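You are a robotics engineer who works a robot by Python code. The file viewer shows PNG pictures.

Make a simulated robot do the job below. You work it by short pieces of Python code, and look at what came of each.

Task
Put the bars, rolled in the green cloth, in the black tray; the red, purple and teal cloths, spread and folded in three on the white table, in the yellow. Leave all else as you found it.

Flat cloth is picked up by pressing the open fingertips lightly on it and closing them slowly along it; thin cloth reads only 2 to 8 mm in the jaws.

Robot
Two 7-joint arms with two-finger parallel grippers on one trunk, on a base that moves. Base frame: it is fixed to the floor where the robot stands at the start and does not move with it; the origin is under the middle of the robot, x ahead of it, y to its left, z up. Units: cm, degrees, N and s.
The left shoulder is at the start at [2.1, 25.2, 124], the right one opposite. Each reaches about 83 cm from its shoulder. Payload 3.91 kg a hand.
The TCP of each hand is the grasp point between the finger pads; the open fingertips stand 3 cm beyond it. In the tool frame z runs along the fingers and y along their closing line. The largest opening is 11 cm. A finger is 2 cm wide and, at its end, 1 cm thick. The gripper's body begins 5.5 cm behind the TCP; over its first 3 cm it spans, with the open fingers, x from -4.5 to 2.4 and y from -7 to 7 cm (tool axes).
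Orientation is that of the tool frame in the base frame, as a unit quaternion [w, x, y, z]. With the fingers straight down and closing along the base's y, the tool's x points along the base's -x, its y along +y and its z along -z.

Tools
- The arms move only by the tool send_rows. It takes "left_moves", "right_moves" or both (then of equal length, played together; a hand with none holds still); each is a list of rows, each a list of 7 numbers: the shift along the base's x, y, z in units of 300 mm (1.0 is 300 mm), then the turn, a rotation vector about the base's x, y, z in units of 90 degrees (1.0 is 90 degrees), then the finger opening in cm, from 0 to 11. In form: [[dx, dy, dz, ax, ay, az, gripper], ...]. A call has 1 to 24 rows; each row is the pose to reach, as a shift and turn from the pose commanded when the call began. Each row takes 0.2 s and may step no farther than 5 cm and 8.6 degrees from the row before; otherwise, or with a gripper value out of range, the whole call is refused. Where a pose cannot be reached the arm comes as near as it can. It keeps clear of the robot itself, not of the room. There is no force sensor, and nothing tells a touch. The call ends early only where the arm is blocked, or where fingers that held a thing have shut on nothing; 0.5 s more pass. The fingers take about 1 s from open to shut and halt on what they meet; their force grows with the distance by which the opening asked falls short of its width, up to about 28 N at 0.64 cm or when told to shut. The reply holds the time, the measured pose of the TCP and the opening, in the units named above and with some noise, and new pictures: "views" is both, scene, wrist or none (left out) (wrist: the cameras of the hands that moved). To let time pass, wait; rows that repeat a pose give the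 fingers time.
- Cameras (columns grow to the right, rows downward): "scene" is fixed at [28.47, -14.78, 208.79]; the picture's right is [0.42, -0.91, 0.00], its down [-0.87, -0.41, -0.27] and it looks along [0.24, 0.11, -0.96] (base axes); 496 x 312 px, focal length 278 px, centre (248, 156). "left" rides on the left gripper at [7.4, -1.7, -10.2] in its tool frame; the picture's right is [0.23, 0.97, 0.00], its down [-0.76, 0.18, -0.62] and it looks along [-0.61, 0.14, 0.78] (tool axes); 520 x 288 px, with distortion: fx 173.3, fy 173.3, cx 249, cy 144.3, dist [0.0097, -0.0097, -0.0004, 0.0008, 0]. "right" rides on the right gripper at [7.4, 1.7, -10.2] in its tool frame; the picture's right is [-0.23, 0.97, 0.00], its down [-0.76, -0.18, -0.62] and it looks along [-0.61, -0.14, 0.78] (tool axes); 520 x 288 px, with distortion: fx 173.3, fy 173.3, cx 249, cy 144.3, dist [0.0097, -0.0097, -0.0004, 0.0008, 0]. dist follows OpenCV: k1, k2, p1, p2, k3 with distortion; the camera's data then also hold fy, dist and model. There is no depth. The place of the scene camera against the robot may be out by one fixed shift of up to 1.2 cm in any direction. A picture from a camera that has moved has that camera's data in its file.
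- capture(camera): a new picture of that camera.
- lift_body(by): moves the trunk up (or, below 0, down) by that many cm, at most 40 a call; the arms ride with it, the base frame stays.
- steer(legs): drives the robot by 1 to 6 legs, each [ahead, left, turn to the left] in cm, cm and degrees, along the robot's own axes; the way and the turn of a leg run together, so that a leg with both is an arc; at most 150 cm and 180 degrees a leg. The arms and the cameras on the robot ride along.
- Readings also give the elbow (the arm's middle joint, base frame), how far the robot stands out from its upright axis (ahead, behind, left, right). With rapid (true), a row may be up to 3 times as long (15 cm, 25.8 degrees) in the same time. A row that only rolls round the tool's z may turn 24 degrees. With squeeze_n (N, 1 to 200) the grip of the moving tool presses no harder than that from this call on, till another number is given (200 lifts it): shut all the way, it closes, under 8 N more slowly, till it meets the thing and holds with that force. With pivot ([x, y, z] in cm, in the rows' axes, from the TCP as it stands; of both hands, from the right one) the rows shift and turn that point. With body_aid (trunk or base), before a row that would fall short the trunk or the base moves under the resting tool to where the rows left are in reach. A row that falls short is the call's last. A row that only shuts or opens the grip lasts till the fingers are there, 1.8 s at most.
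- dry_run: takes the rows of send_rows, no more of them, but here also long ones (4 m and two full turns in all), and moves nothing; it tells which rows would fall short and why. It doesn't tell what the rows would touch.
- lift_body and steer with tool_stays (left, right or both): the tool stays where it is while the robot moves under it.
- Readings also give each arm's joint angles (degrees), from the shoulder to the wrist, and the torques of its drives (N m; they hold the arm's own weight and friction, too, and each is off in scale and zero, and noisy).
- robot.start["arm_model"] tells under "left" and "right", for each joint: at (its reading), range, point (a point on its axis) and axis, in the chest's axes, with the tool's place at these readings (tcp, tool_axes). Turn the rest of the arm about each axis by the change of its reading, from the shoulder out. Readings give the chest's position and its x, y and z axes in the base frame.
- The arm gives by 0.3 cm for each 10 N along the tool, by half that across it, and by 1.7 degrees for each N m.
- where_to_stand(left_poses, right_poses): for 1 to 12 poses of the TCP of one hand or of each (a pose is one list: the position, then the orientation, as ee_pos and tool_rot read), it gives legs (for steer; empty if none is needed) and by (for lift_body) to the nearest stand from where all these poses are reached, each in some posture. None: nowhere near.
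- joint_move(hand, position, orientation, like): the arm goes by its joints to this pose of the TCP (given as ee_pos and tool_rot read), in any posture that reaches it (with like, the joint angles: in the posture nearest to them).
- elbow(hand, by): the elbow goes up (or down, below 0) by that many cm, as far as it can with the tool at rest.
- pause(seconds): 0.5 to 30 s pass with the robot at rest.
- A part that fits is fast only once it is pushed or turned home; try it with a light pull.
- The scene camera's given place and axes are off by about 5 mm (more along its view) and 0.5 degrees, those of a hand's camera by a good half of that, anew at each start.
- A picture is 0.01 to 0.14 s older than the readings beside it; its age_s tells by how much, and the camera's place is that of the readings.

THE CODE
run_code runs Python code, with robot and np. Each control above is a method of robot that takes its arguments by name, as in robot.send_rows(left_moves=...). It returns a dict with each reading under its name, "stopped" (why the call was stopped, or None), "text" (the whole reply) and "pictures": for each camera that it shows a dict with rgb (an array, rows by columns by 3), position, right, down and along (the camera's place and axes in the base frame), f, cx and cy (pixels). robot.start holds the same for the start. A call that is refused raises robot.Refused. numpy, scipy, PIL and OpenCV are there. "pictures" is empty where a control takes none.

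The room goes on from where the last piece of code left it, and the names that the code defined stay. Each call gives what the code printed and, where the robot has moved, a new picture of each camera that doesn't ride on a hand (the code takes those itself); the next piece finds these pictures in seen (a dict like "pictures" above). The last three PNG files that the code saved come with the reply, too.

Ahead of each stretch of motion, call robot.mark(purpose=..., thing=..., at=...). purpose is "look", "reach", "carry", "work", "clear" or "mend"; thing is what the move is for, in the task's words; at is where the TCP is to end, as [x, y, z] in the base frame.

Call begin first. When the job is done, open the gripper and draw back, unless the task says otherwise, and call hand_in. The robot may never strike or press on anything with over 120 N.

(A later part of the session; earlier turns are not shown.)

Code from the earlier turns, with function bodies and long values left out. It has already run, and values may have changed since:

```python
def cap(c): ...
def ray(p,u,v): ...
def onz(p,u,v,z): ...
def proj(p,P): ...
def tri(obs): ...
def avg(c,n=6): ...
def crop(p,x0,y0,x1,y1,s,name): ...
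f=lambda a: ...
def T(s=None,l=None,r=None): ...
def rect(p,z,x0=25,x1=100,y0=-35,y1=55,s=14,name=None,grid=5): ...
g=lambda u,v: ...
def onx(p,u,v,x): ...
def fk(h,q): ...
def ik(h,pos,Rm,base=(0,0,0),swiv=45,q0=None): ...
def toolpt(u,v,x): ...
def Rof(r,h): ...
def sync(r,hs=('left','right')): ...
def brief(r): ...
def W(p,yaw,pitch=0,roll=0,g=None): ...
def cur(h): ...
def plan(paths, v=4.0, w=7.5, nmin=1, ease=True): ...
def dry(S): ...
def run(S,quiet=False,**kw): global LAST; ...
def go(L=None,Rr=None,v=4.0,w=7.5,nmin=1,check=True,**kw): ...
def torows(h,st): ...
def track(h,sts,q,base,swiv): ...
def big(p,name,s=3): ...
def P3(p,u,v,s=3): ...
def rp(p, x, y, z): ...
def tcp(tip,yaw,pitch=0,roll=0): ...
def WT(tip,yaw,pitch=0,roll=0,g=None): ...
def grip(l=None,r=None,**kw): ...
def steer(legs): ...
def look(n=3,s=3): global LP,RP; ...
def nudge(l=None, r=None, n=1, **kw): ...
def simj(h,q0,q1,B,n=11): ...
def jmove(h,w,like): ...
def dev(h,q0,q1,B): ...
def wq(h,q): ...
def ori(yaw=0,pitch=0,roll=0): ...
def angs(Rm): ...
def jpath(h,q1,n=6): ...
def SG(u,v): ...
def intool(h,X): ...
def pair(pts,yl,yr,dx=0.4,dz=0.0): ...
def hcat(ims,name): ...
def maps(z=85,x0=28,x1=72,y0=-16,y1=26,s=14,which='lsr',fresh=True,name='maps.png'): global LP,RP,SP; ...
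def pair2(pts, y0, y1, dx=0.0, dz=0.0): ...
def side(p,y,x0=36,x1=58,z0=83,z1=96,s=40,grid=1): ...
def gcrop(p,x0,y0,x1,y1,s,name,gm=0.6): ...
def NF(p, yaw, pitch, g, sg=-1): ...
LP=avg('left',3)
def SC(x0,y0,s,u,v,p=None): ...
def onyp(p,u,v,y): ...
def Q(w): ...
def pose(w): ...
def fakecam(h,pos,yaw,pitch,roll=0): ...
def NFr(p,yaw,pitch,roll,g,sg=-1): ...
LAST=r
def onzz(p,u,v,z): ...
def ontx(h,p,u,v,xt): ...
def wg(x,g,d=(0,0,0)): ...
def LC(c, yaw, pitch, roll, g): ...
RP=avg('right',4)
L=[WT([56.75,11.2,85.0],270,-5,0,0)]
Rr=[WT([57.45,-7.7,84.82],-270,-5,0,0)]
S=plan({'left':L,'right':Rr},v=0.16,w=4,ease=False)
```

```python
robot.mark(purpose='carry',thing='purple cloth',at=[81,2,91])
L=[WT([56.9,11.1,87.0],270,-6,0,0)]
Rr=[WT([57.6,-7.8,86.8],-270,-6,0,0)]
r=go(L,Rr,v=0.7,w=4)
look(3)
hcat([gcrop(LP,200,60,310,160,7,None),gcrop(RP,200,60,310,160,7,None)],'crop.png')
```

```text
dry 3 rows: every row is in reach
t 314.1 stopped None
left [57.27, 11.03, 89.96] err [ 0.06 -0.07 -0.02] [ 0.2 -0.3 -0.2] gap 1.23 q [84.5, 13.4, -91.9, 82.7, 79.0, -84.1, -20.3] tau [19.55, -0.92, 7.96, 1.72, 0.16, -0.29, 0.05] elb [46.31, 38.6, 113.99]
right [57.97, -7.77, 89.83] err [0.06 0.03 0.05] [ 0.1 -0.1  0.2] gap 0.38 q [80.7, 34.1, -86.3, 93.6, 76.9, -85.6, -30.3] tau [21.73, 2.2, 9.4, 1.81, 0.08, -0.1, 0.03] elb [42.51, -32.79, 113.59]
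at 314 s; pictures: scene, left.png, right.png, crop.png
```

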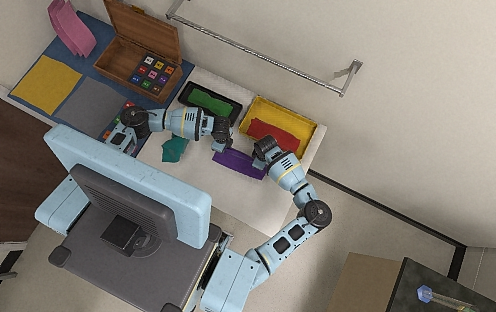

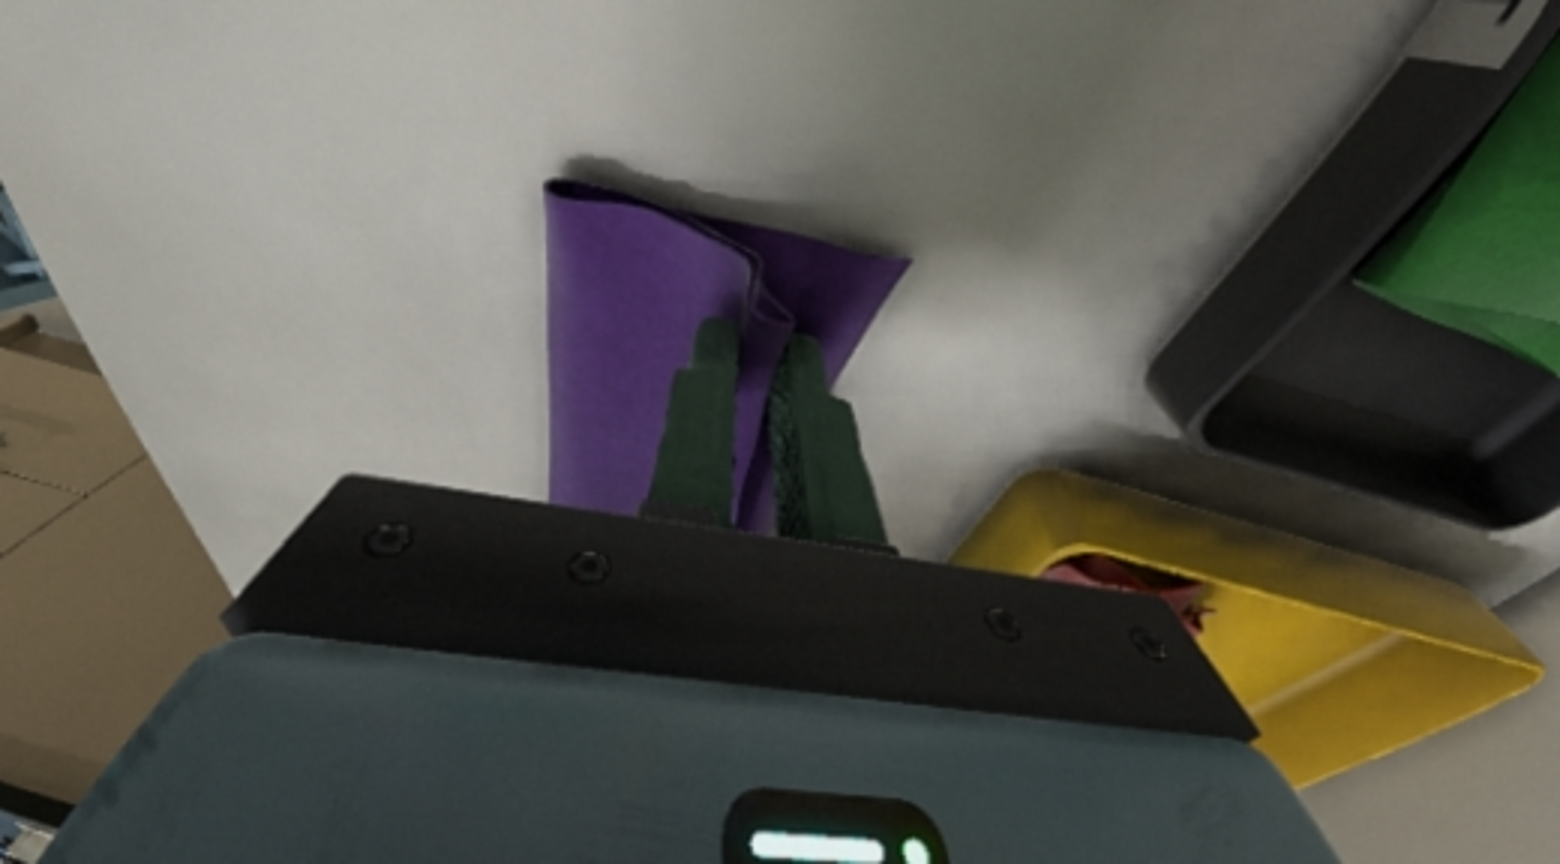

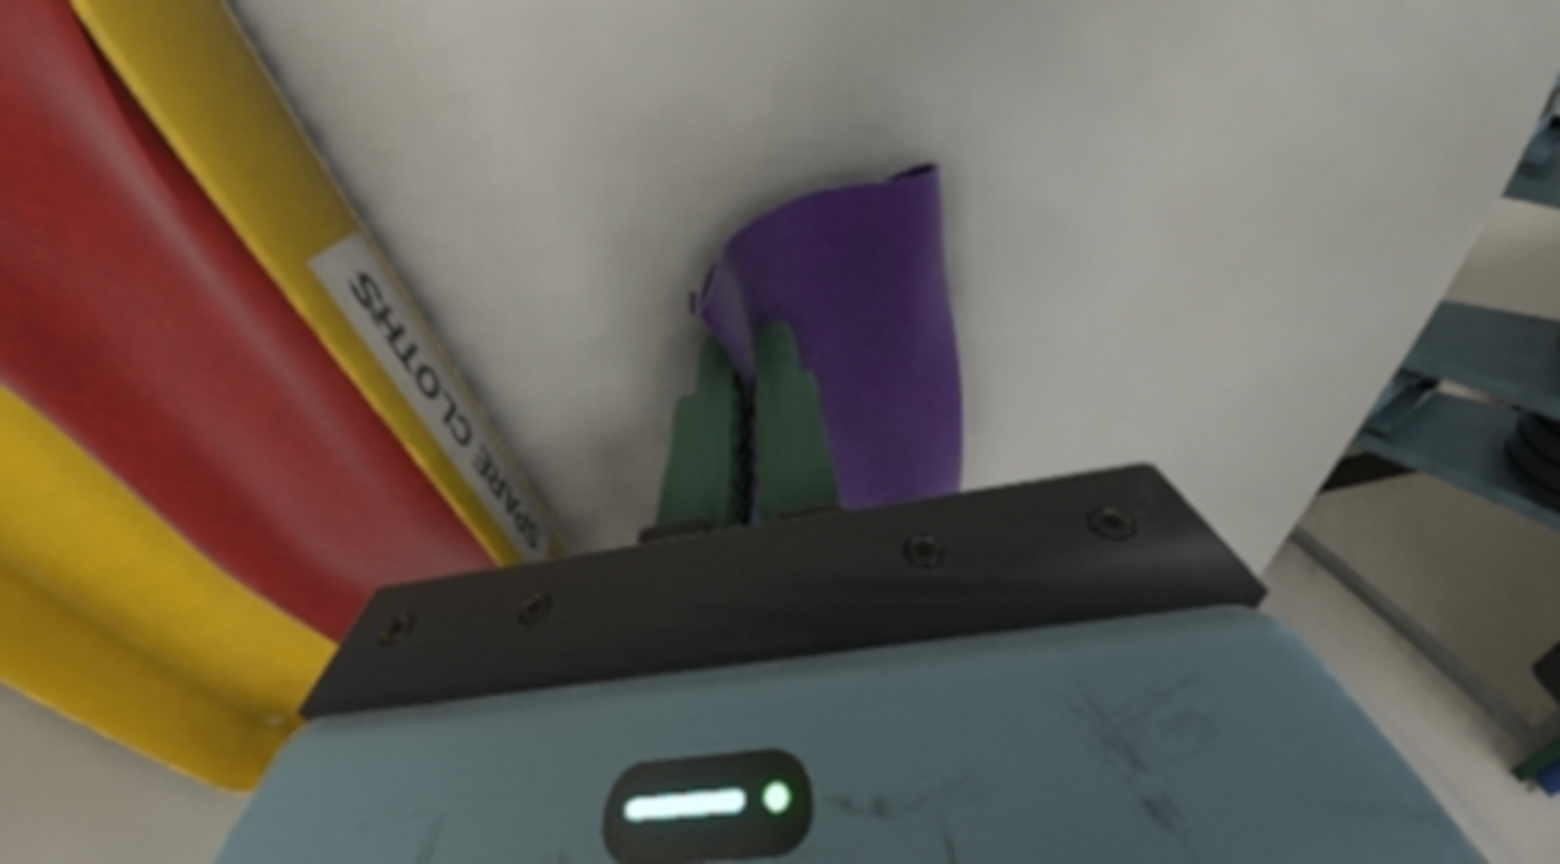

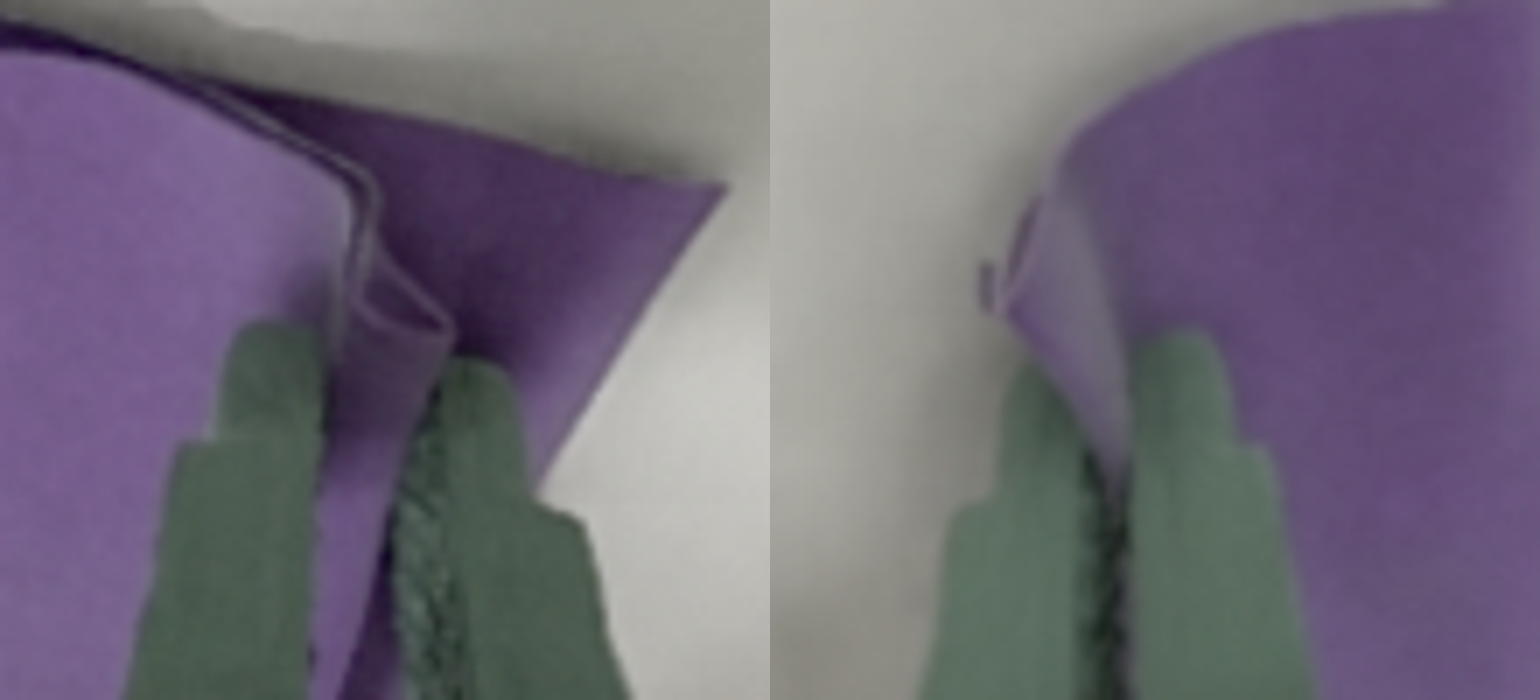

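```python
print(onzz(LP,910,260,85.0),onzz(LP,835,385,85.0),onzz(LP,548,183,86))
robot.mark(purpose='mend',thing='purple cloth',at=[59.2,10.8,89.4])
L=[WT([57.3,11.1,86.4],270,-10,0,1.2),WT([58.2,11.0,86.4],270,-7,0,3.2),WT([59.0,10.8,86.4],270,-3,0,5.6)]
Rr=[WT([57.55,-7.75,86.2],-270,-6,0,0),WT([57.5,-7.7,85.6],-270,-6,0,0),WT([57.5,-7.7,85.2],-270,-6,0,0)]
r=go(L,Rr,v=0.7,w=4)
look(3)
hcat([gcrop(LP,170,60,330,180,5,None),gcrop(RP,170,60,330,180,5,None)],'crop.png')
```

```text
[60.8 14.1 85. ] [60.1  9.5 85. ] [50.7 13.9 86. ]
dry 4 rows: every row is in reach
t 315.3 stopped None
left [59.24, 10.68, 89.36] err [ 0.08 -0.12 -0.04] [-0.   0.1 -0.2] gap 5.6 q [84.4, 11.9, -92.2, 78.9, 76.8, -82.3, -22.3] tau [19.61, -1.26, 7.39, 1.58, 0.0, -0.16, 0.06] elb [46.39, 37.69, 113.88]
right [57.89, -7.66, 88.2] err [0.08 0.04 0.02] [0.1 0.1 0.2] gap 0.38 q [80.2, 33.4, -88.2, 92.2, 76.4, -83.4, -30.6] tau [20.91, 1.34, 8.98, 1.63, -0.03, 0.09, 0.08] elb [42.5, -32.5, 113.2]
at 315 s; pictures: scene, left.png, right.png, crop.png
```

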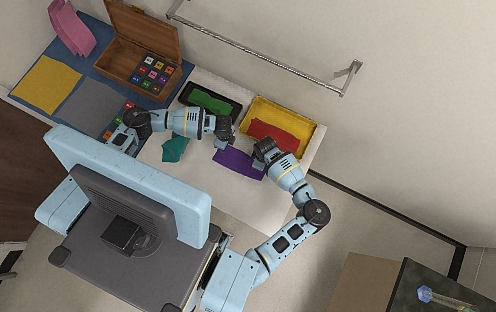

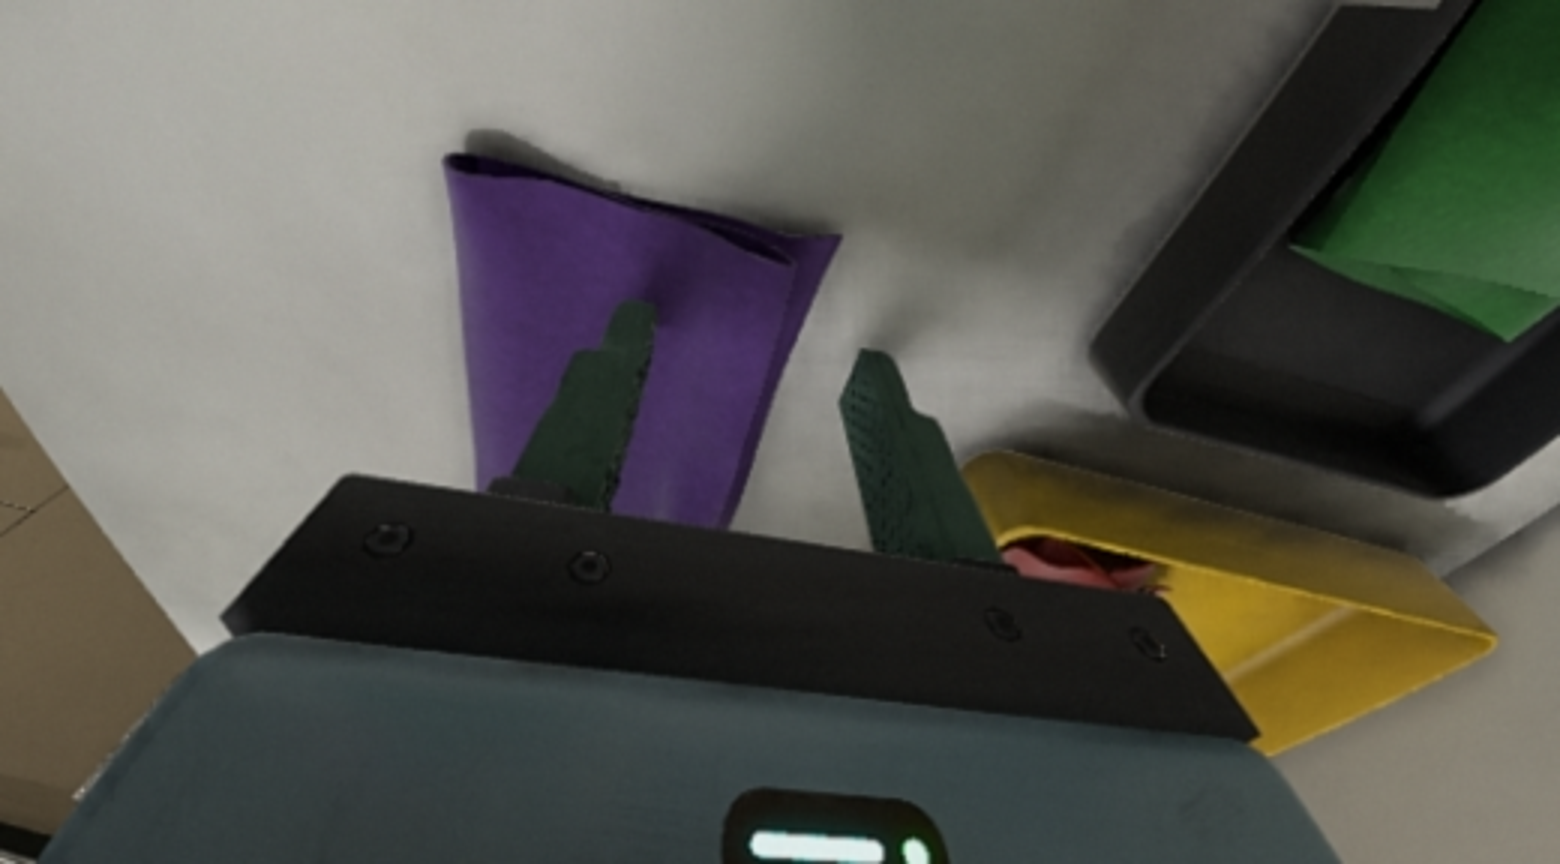

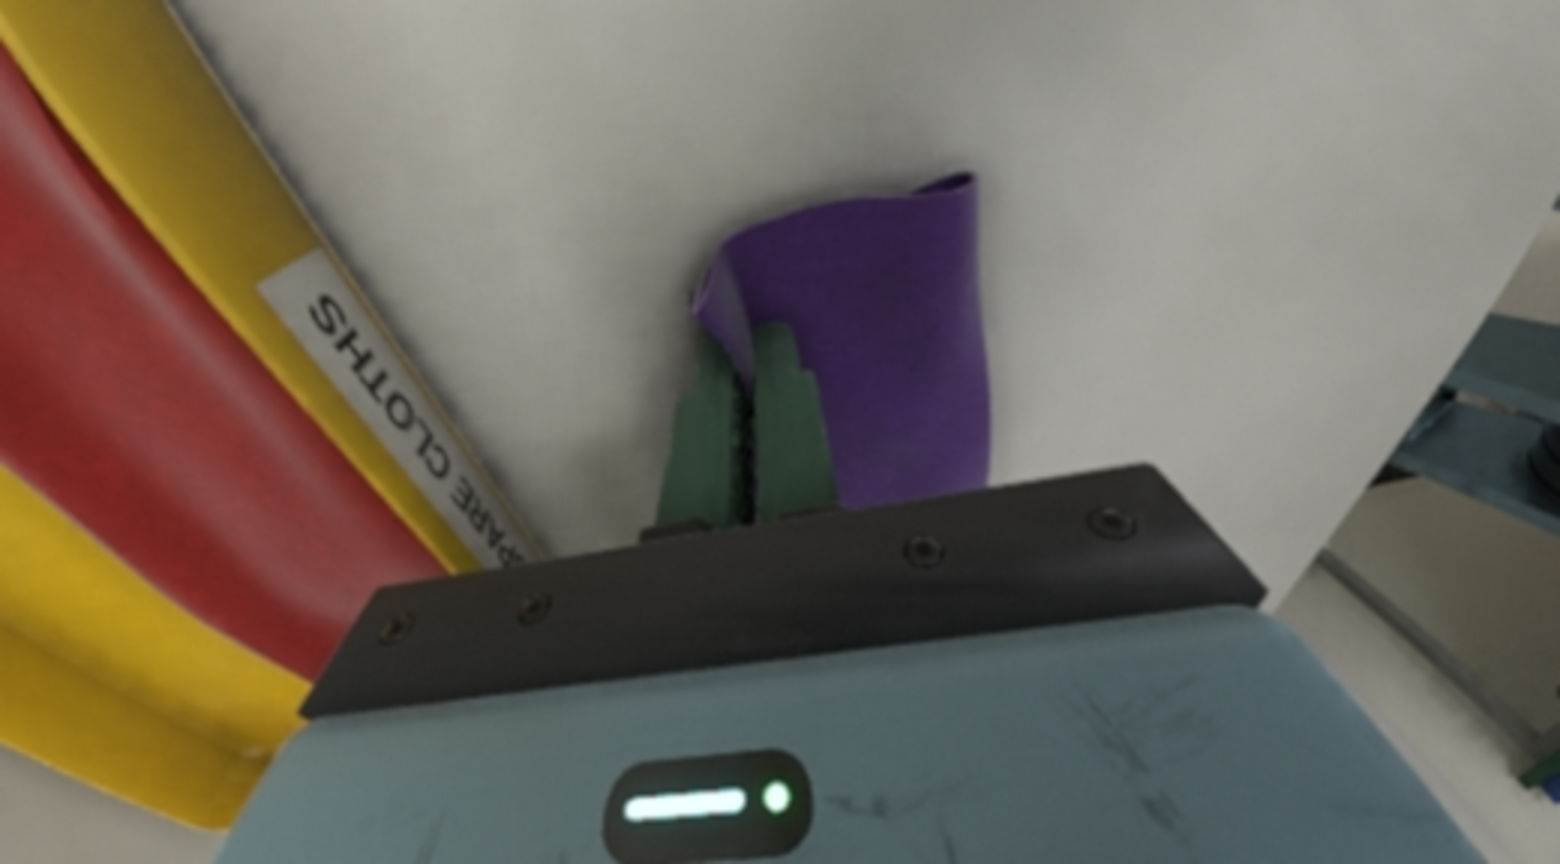

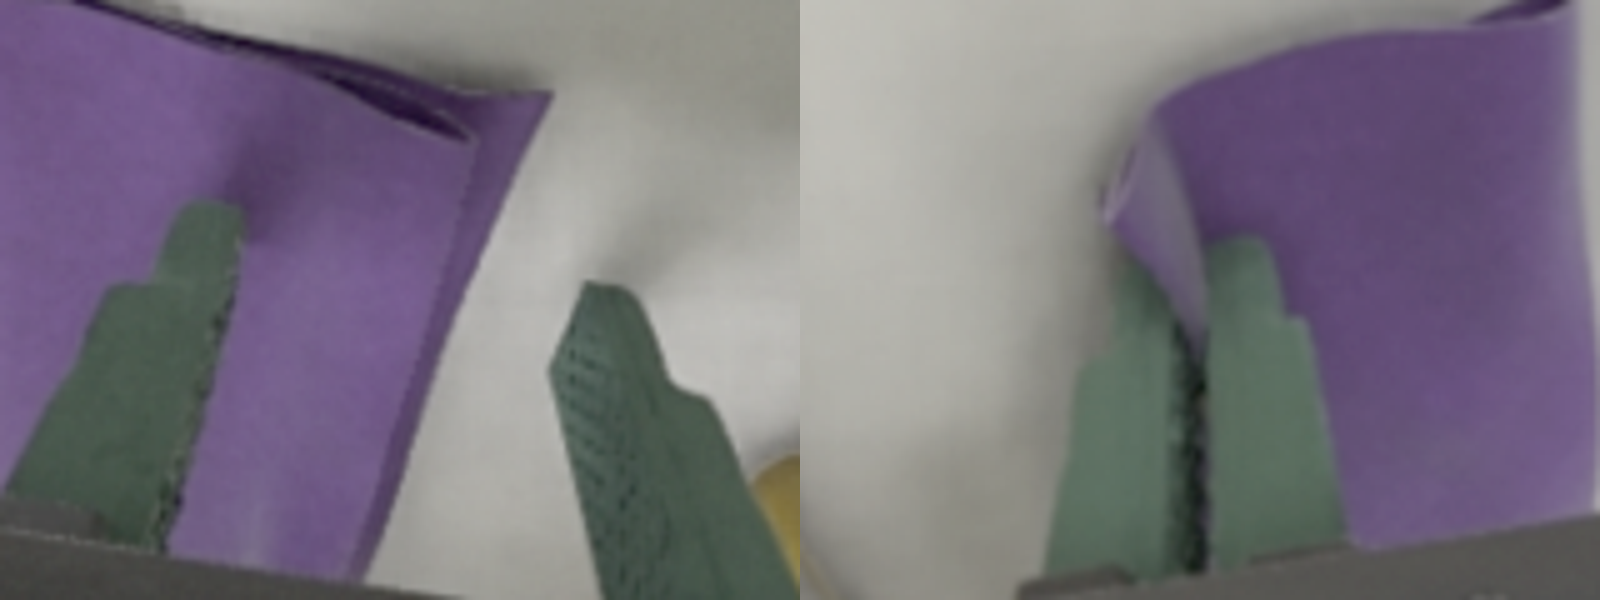

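```python
for u,v,z in [(842,236,85),(812,305,85),(790,360,85),(765,430,85),(730,525,85),(793,264,86.0),(775,335,86),(750,420,86.2),(445,158,86)]: print(u,v,onzz(LP,u,v,z))
hcat([side(LP,14.0,48,64,83,91,s=45),rect(LP,85.0,48,66,-2,18,s=30)],'side.png')
```

```text
842 236 [60.8 14.1 85. ]
812 305 [60.6 12.  85. ]
790 360 [60.5 10.  85. ]
765 430 [60.4  7.  85. ]
730 525 [60.2  1.8 85. ]
793 264 [59.6 13.3 86. ]
775 335 [59.7 11.2 86. ]
750 420 [59.7  8.2 86.2]
445 158 [50.7 13.8 86. ]
at 315 s; pictures: side.png
```

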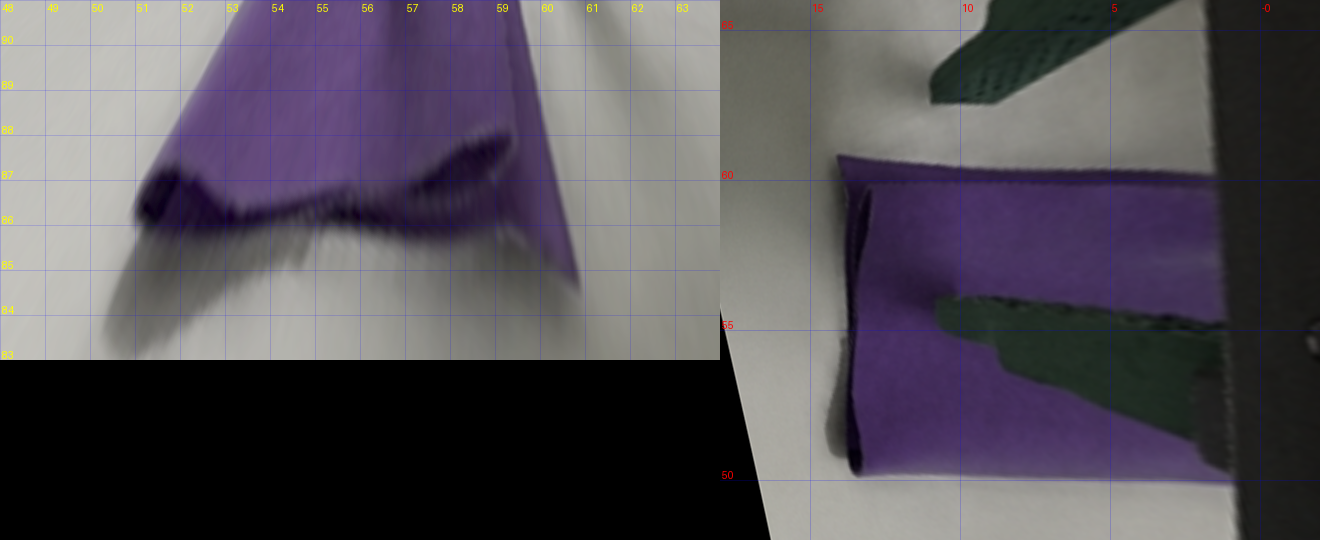

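```python
robot.mark(purpose='mend',thing='purple cloth',at=[57.3,10.6,88.0])
r=go([WT([58.7,10.65,85.5],270,-3.3,0,4.9),WT([58.55,10.6,84.98],270,-3.3,0,4.8)],v=[0.6,0.4],w=4)
S=plan({'left':[WT([57.75,10.6,84.97],270,-5,0,2.6)]},v=0.16,w=4,ease=False);print(len(S['left']))
r=run(S)
LP=avg('left',3);gcrop(LP,200,60,310,160,8,'crop.png')
```

```text
dry 3 rows: every row is in reach
t 316.2 stopped None
left [58.81, 10.55, 88.05] err [ 0.09 -0.05  0.07] [ 0.1 -0.3 -0.2] gap 4.87 q [83.1, 11.5, -92.7, 78.5, 75.7, -81.3, -22.1] tau [17.46, -2.1, 6.62, 1.33, 0.23, -0.1, 0.03] elb [46.21, 37.5, 113.21]
right [57.89, -7.65, 88.23] err [0.08 0.05 0.05] [ 0.1 -0.1  0.2] gap 0.38 q [80.2, 33.4, -88.2, 92.2, 76.3, -83.4, -30.6] tau [20.78, 1.14, 8.64, 1.58, 0.05, 0.0, 0.04] elb [42.5, -32.5, 113.2]
5
t 317.4 stopped None
left [58.18, 10.55, 88.06] err [ 0.17 -0.05  0.1 ] [-0.  -0.5 -0.2] gap 2.48 q [83.6, 11.6, -93.6, 78.8, 77.8, -81.2, -22.0] tau [17.14, -1.54, 6.06, 0.89, 0.15, -0.24, 0.05] elb [46.2, 37.61, 113.41]
right [57.89, -7.66, 88.23] err [0.08 0.04 0.05] [ 0.1 -0.1  0.2] gap 0.38 q [80.1, 33.4, -88.3, 92.1, 76.3, -83.3, -30.6] tau [20.73, 1.61, 8.63, 1.5, 0.02, 0.1, 0.01] elb [42.5, -32.5, 113.2]
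at 317 s; pictures: scene, crop.png
```

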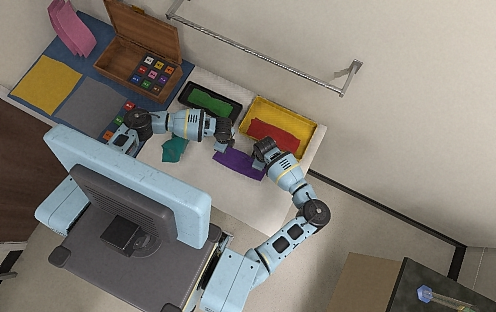

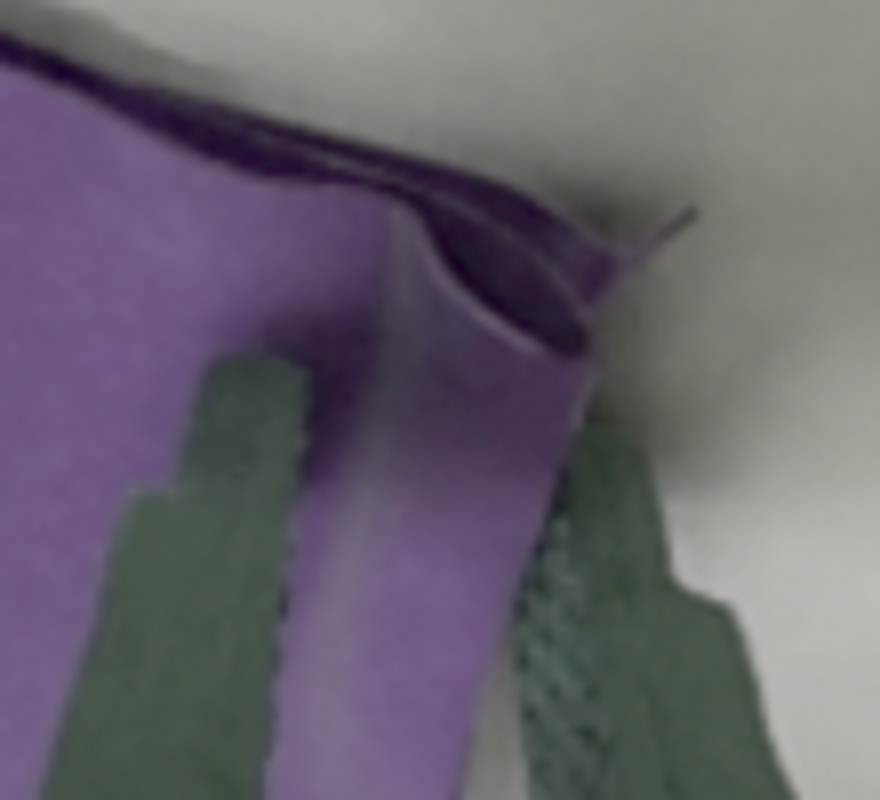

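```python
LP=avg('left',6)
hcat([side(LP,13.4,53,63,84,91,s=75),side(LP,11.6,53,63,84,91,s=75)],'side.png')
```

```text
at 317 s; pictures: side.png
```

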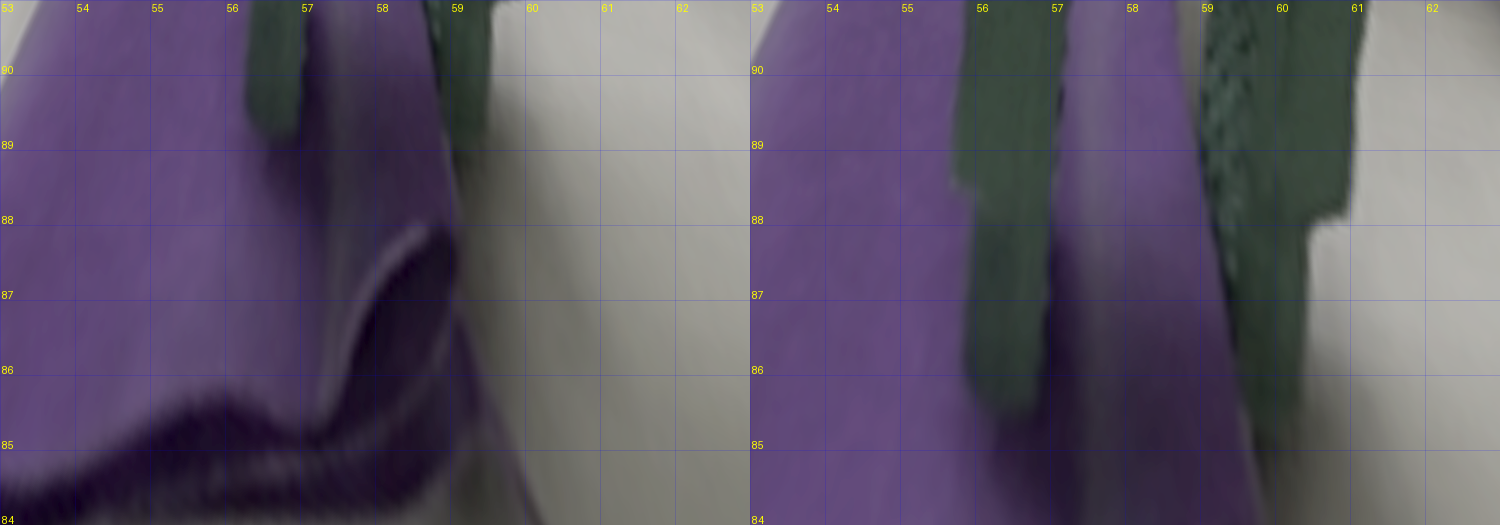

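```python
S=plan({'left':[WT([57.0,10.6,85.0],270,-6,0,0)]},v=0.15,w=4,ease=False);print(len(S['left']))
r=run(S)
LP=avg('left',3);gcrop(LP,200,60,310,160,8,'crop.png')
```

```text
5
t 318.6 stopped None
left [57.45, 10.51, 88.1] err [ 0.14 -0.09  0.12] [-0.  -0.3 -0.2] gap 0.45 q [83.4, 11.8, -93.5, 79.7, 78.5, -81.9, -21.5] tau [16.79, -1.46, 6.04, 1.58, 0.23, -0.22, 0.04] elb [46.2, 37.71, 113.3]
right [57.87, -7.65, 88.2] err [0.06 0.05 0.02] [ 0.1 -0.1  0.2] gap 0.38 q [80.1, 33.4, -88.3, 92.1, 76.3, -83.3, -30.6] tau [21.37, 1.78, 9.0, 1.96, -0.01, 0.02, 0.04] elb [42.5, -32.5, 113.2]
at 319 s; pictures: scene, crop.png
```

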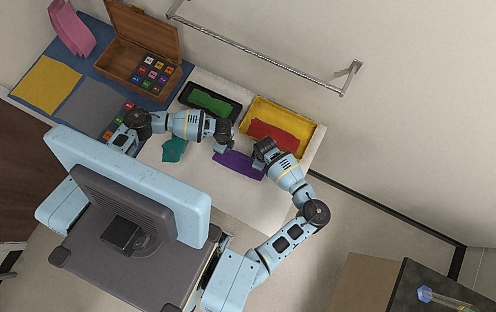

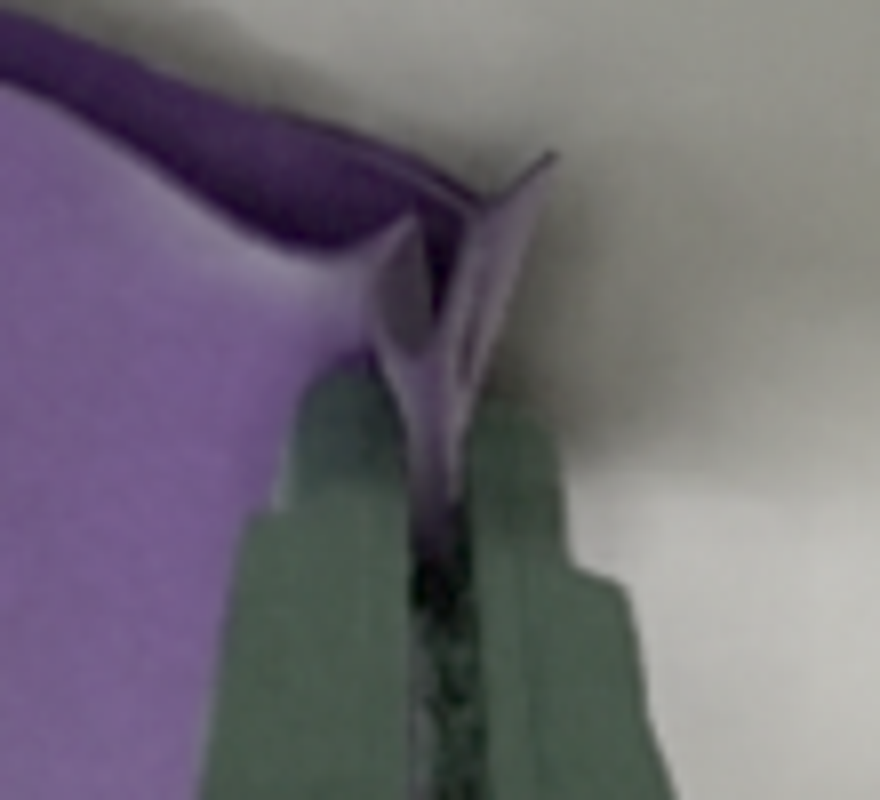

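```python
robot.mark(purpose='carry',thing='purple cloth',at=[81.5,2.5,91])
L=[WT([56.3,10.5,88.5],270,-5,0,0),WT([56.3,9.3,93],270,-2,-2,0),WT([58,5.5,96.3],270,2,-6,0),WT([61,2.1,97.5],270,5,-10,0)]
Rr=[WT([56.8,-7.8,88.4],-270,-5,0,0),WT([56.8,-9.0,92.8],-270,-2,0,0),WT([58.4,-12.8,96.1],-270,2,0,0),WT([61.4,-16.2,97.3],-270,5,0,0)]
r=go(L,Rr,v=1.8,w=4)
look(2)
for x in (80,82):
  for p in (0,10):
    print(x,p,robot.where_to_stand(left_poses=[pose(WT([x,2.1,87.5],270,p,-12,0))],right_poses=[pose(WT([x+.4,-16.2,87.3],-270,p,0,0))])['text'])
```

```text
dry 11 rows: every row is in reach
t 321.4 stopped None
left [60.85, 2.56, 100.46] err [ 0.11 -0.06  0.02] [-0.1 -0.1 -0.2] gap 0.42 q [92.2, 6.4, -85.3, 81.1, 77.6, -81.0, -16.7] tau [19.44, -0.78, 8.14, 1.16, -0.06, 0.09, 0.04] elb [47.78, 34.51, 118.51]
right [61.27, -16.18, 100.34] err [0.13 0.02 0.05] [-0.2 -0.1  0.1] gap 0.38 q [90.1, 48.0, -82.2, 102.7, 77.6, -87.8, -35.6] tau [20.89, 1.13, 9.19, 1.04, -0.25, 0.06, 0.15] elb [39.31, -39.39, 119.4]
80 0 legs: [[7.5, 0.0, 0.0]]
by: -20.0
80 10 legs: [[7.5, 0.0, 0.0]]
by: -20.0
82 0 legs: [[7.5, 0.0, 0.0]]
by: -20.0
82 10 legs: [[7.5, 0.0, 0.0]]
by: -20.0
at 322 s; pictures: scene, left.png, right.png
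```

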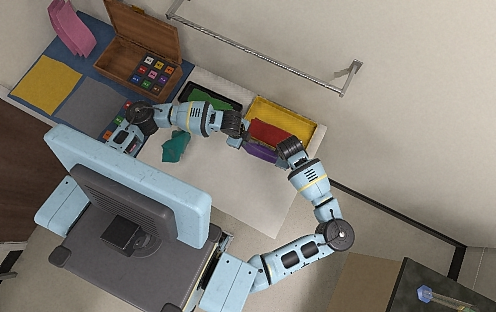

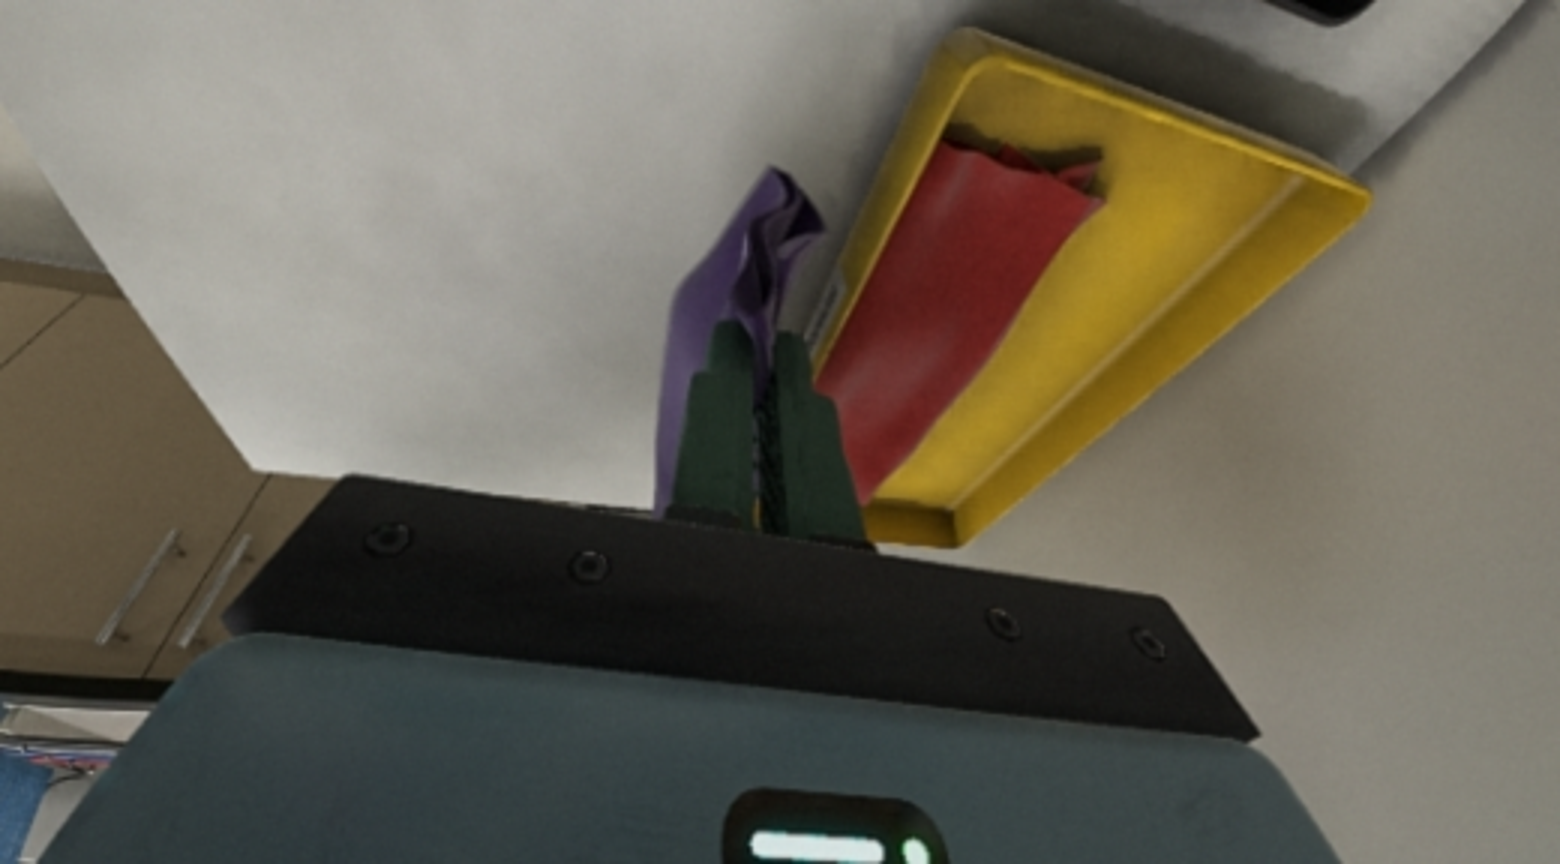

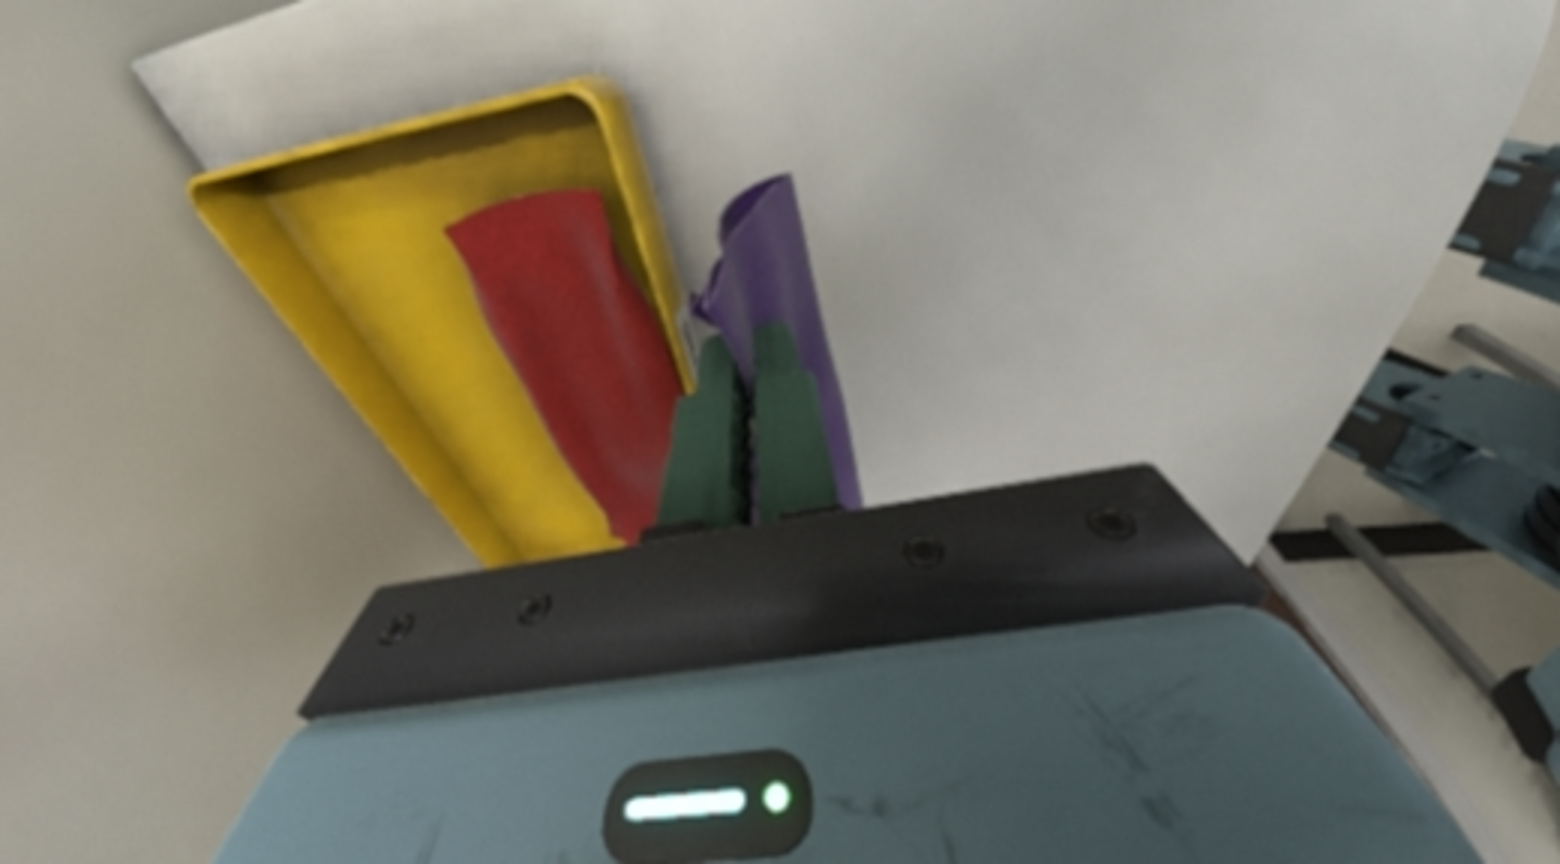

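```python
print(LAST['text'])
gcrop(LP,280,20,400,110,8,'crop.png',0.8)
SP=avg('scene',3);gcrop(SP,130,60,400,312,4,'scene.png',0.7)
```

```text
t: 321.4
left_ee_pos: [60.85, 2.56, 100.46]
left_tool_rot: [0.093, 0.708, 0.7, -0.031]
left_finger_gap: 0.42
left_joint angles: [92.2, 6.4, -85.3, 81.1, 77.6, -81.0, -16.7]
left_joint torques: [19.44, -0.78, 8.14, 1.16, -0.06, 0.09, 0.04]
left_elbow: [47.78, 34.51, 118.51]
right_ee_pos: [61.27, -16.18, 100.34]
right_tool_rot: [-0.03, 0.707, -0.706, 0.033]
right_finger_gap: 0.38
right_joint angles: [90.1, 48.0, -82.2, 102.7, 77.6, -87.8, -35.6]
right_joint torques: [20.89, 1.13, 9.19, 1.04, -0.25, 0.06, 0.15]
right_elbow: [39.31, -39.39, 119.4]
left joints allow a turn about the tool's z of: [150.0, -210.0]
right joints allow a turn about the tool's z of: [210.0, -130.0]
trunk travel left (down, up): [-49.4, 2.1]
robot x, y, heading: [12.99, 8.17, 0.4]
stands out: [53.0, 28.0, 32.0, 55.0]
chest position: [13.03, 8.43, 124.51]
chest axes: [[0.9774, 0.0052, -0.2115], [-0.0053, 1.0, -0.0001], [0.2115, 0.0012, 0.9774]]
at 322 s; pictures: crop.png, scene.png
```

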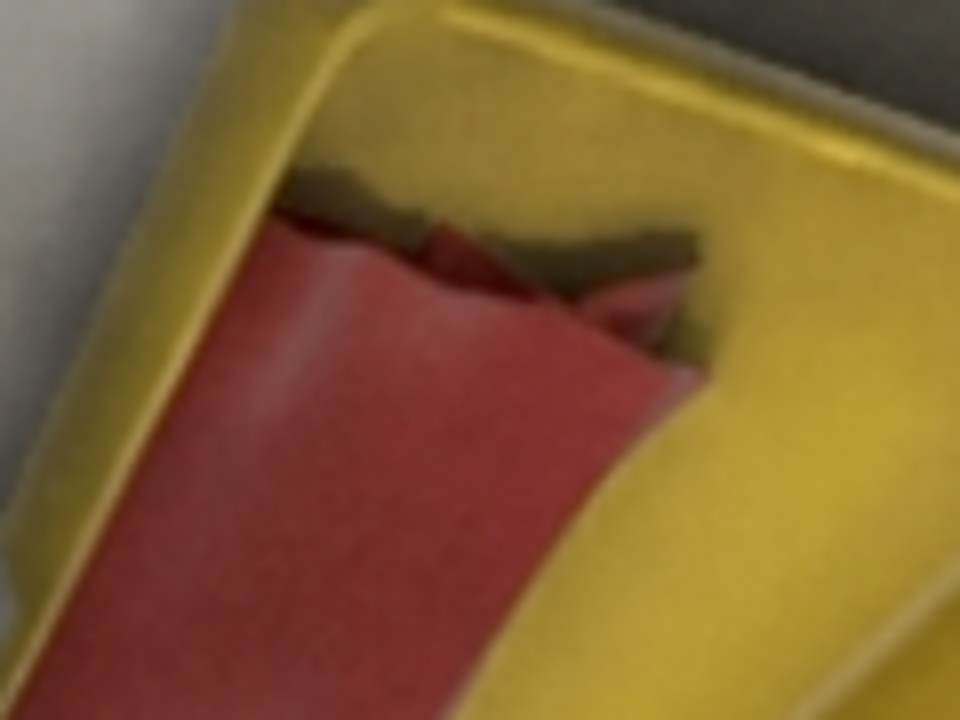

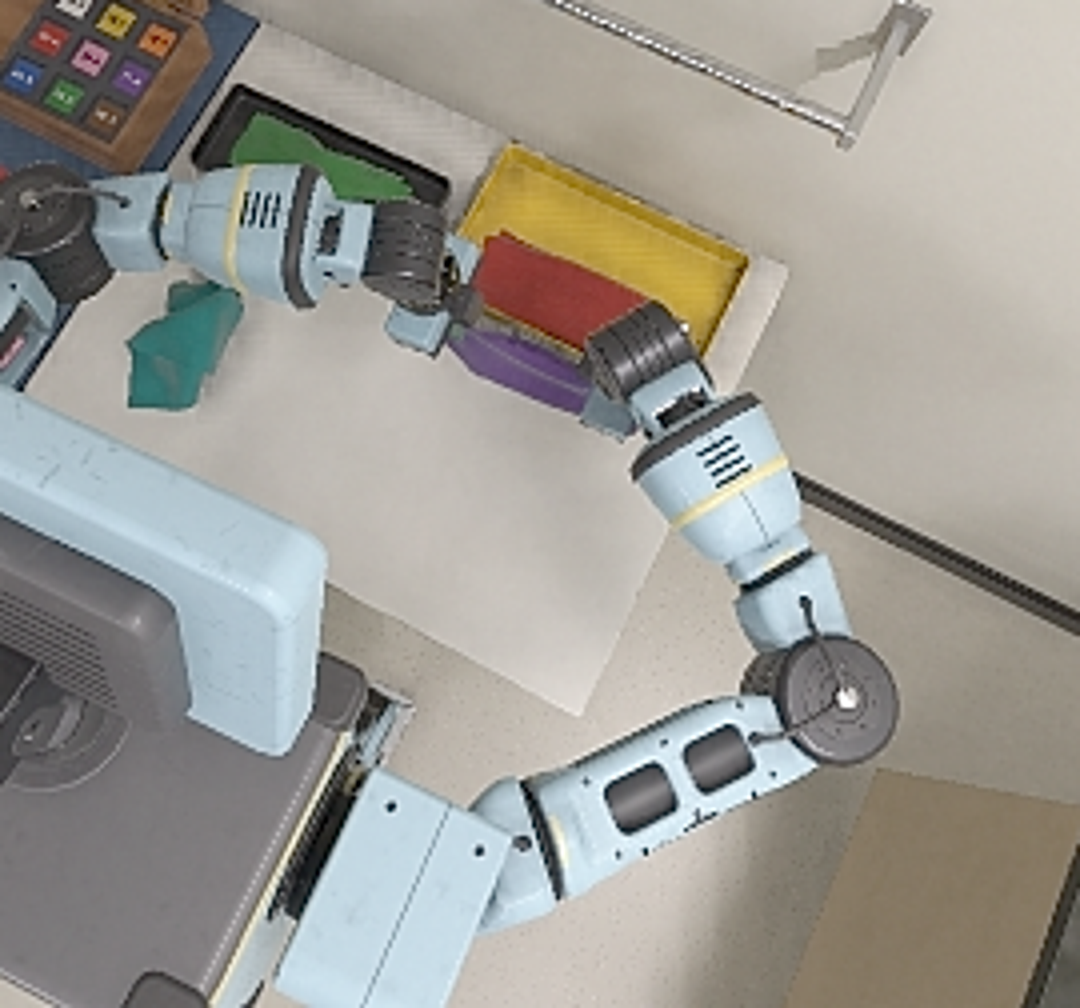

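```python
for x,p,ro in ((81.5,0,-10),(81.5,0,-14),(80,0,-10),(79,0,-10)):
    S=plan({'left':[WT([x,2.1,88],270,p,ro,0)],'right':[WT([x+.4,-16.2,87.8],-270,p,0,0)]},v=30,w=40,ease=False)
    r=robot.dry_run(**{h+'_moves':torows(h,s[-1:]) for h,s in S.items()});print(x,p,ro,r['text'])
```

```text
81.5 0 -10 left hand would fall short: row 1 (row 1: the arm is stretched; short by 10.0 cm and 2.0 degrees; no clear posture reaches the last pose from here; it does with the base 10.0 cm ahead and 0.0 to the left and the trunk moved by -15.0; with body_aid the robot looks for a place from which the rows are in reach)
right hand would fall short: row 1 (row 1: the arm is stretched; short by 4.0 cm and 1.0 degrees; the last pose is in reach with the trunk moved by -10.0 cm; with body_aid the robot looks for a place from which the rows are in reach)
81.5 0 -14 left hand would fall short: row 1 (row 1: the arm is stretched; short by 9.6 cm and 3.0 degrees; no clear posture reaches the last pose from here; it does with the base 10.0 cm ahead and 0.0 to the left and the trunk moved by -15.0; with body_aid the robot looks for a place from which the rows are in reach)
right hand would fall short: row 1 (row 1: the arm is stretched; short by 4.0 cm and 1.0 degrees; the last pose is in reach with the trunk moved by -10.0 cm; with body_aid the robot looks for a place from which the rows are in reach)
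80 0 -10 left hand would fall short: row 1 (row 1: the arm is stretched; short by 8.6 cm and 2.0 degrees; no clear posture reaches the last pose from here; it does with the base 10.0 cm ahead and 0.0 to the left and the trunk moved by -15.0; with body_aid the robot looks for a place from which the rows are in reach)
right hand would fall short: row 1 (row 1: the arm is stretched; short by 2.5 cm and 1.0 degrees; the last pose is in reach with the trunk moved by -5.0 cm; with body_aid the robot looks for a place from which the rows are in reach)
79 0 -10 left hand would fall short: row 1 (row 1: the arm is stretched; short by 7.7 cm and 2.0 degrees; no clear posture reaches the last pose from here; it does with the base 10.0 cm ahead and 0.0 to the left and the trunk moved by -15.0; with body_aid the robot looks for a place from which the rows are in reach)
right hand would fall short: row 1 (row 1: the arm is stretched; short by 1.6 cm and 0.0 degrees; the last pose is in reach with the trunk moved by -15.0 cm; with body_aid the robot looks for a place from which the rows are in reach)
at 322 s; pictures: scene
```

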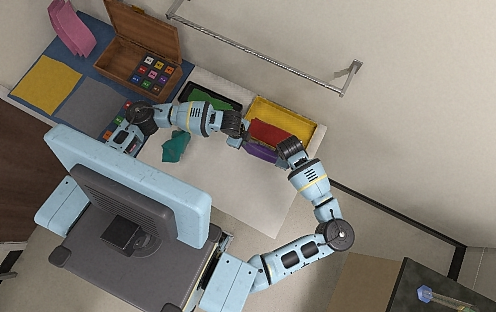

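```python
print('floor far',onzz(LP,1300,180,85.2),onzz(LP,1130,340,85.2),onzz(LP,950,510,85.2),onzz(RP,275,198,85.1),onzz(RP,510,555,85.1))
print('red L',[onzz(LP,1103,200,z) for z in (86,87,88)],[onzz(LP,1010,330,z) for z in (86,87,88)])
print('red R',[onzz(RP,447,228,z) for z in (86,87,88)],[onzz(RP,530,405,z) for z in (86,87,88)])
print(tri([P3(LP,1103,200),P3(RP,628,545)]))
for x,p,ro in ((81.5,25,-10),(81.5,30,-10),(81.5,28,-14),(81.5,34,-12),(77,20,-10),(77,15,-10)):
    z=88 if x>80 else 92.5
    S=plan({'left':[WT([x,2.1,z],270,p,ro,0)],'right':[WT([x+.4,-16.2,z-.2],-270,p,0,0)]},v=30,w=40,ease=False)
    r=robot.dry_run(**{h+'_moves':torows(h,s[-1:]) for h,s in S.items()});print(x,p,ro,r['text'][:150])
hcat([rect(p,86.5,64,92,-26,12,s=13) for p in (LP,RP,SP)],'m2.png')
```

```text
floor far [87.3  7.1 85.2] [86.6 -2.9 85.2] [ 85.4 -22.4  85.2] [ 85.5 -22.3  85.1] [88.2  5.8 85.1]
red L [array([77.8,  4.5, 86. ]), array([77. ,  4.8, 87. ]), array([76.1,  5.1, 88. ])] [array([78.1, -3.1, 86. ]), array([77.2, -2.4, 87. ]), array([76.3, -1.8, 88. ])]
red R [array([ 76.8, -19.3,  86. ]), array([ 76.1, -19.5,  87. ]), array([ 75.3, -19.7,  88. ])] [array([77.9, -8.8, 86. ]), array([77.2, -9.4, 87. ]), array([ 76.4, -10. ,  88. ])]
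(array([77.05,  4.64, 86.34]), [0.38, 0.38])
81.5 25 -10 left hand would fall short: row 1 (row 1: the arm is stretched; short by 2.7 cm and 3.0 degrees; the last pose is in reach with the trunk moved by -15
81.5 30 -10 left hand would fall short: row 1 (row 1: the arm is stretched; short by 1.0 cm and 1.0 degrees; the last pose is in reach with the trunk moved by -10
81.5 28 -14 left hand would fall short: row 1 (row 1: the arm is stretched; short by 1.0 cm and 1.0 degrees; the last pose is in reach with the trunk moved by -10
81.5 34 -12 every row is in reach
77 20 -10 every row is in reach
77 15 -10 every row is in reach
at 322 s; pictures: scene, m2.png
```

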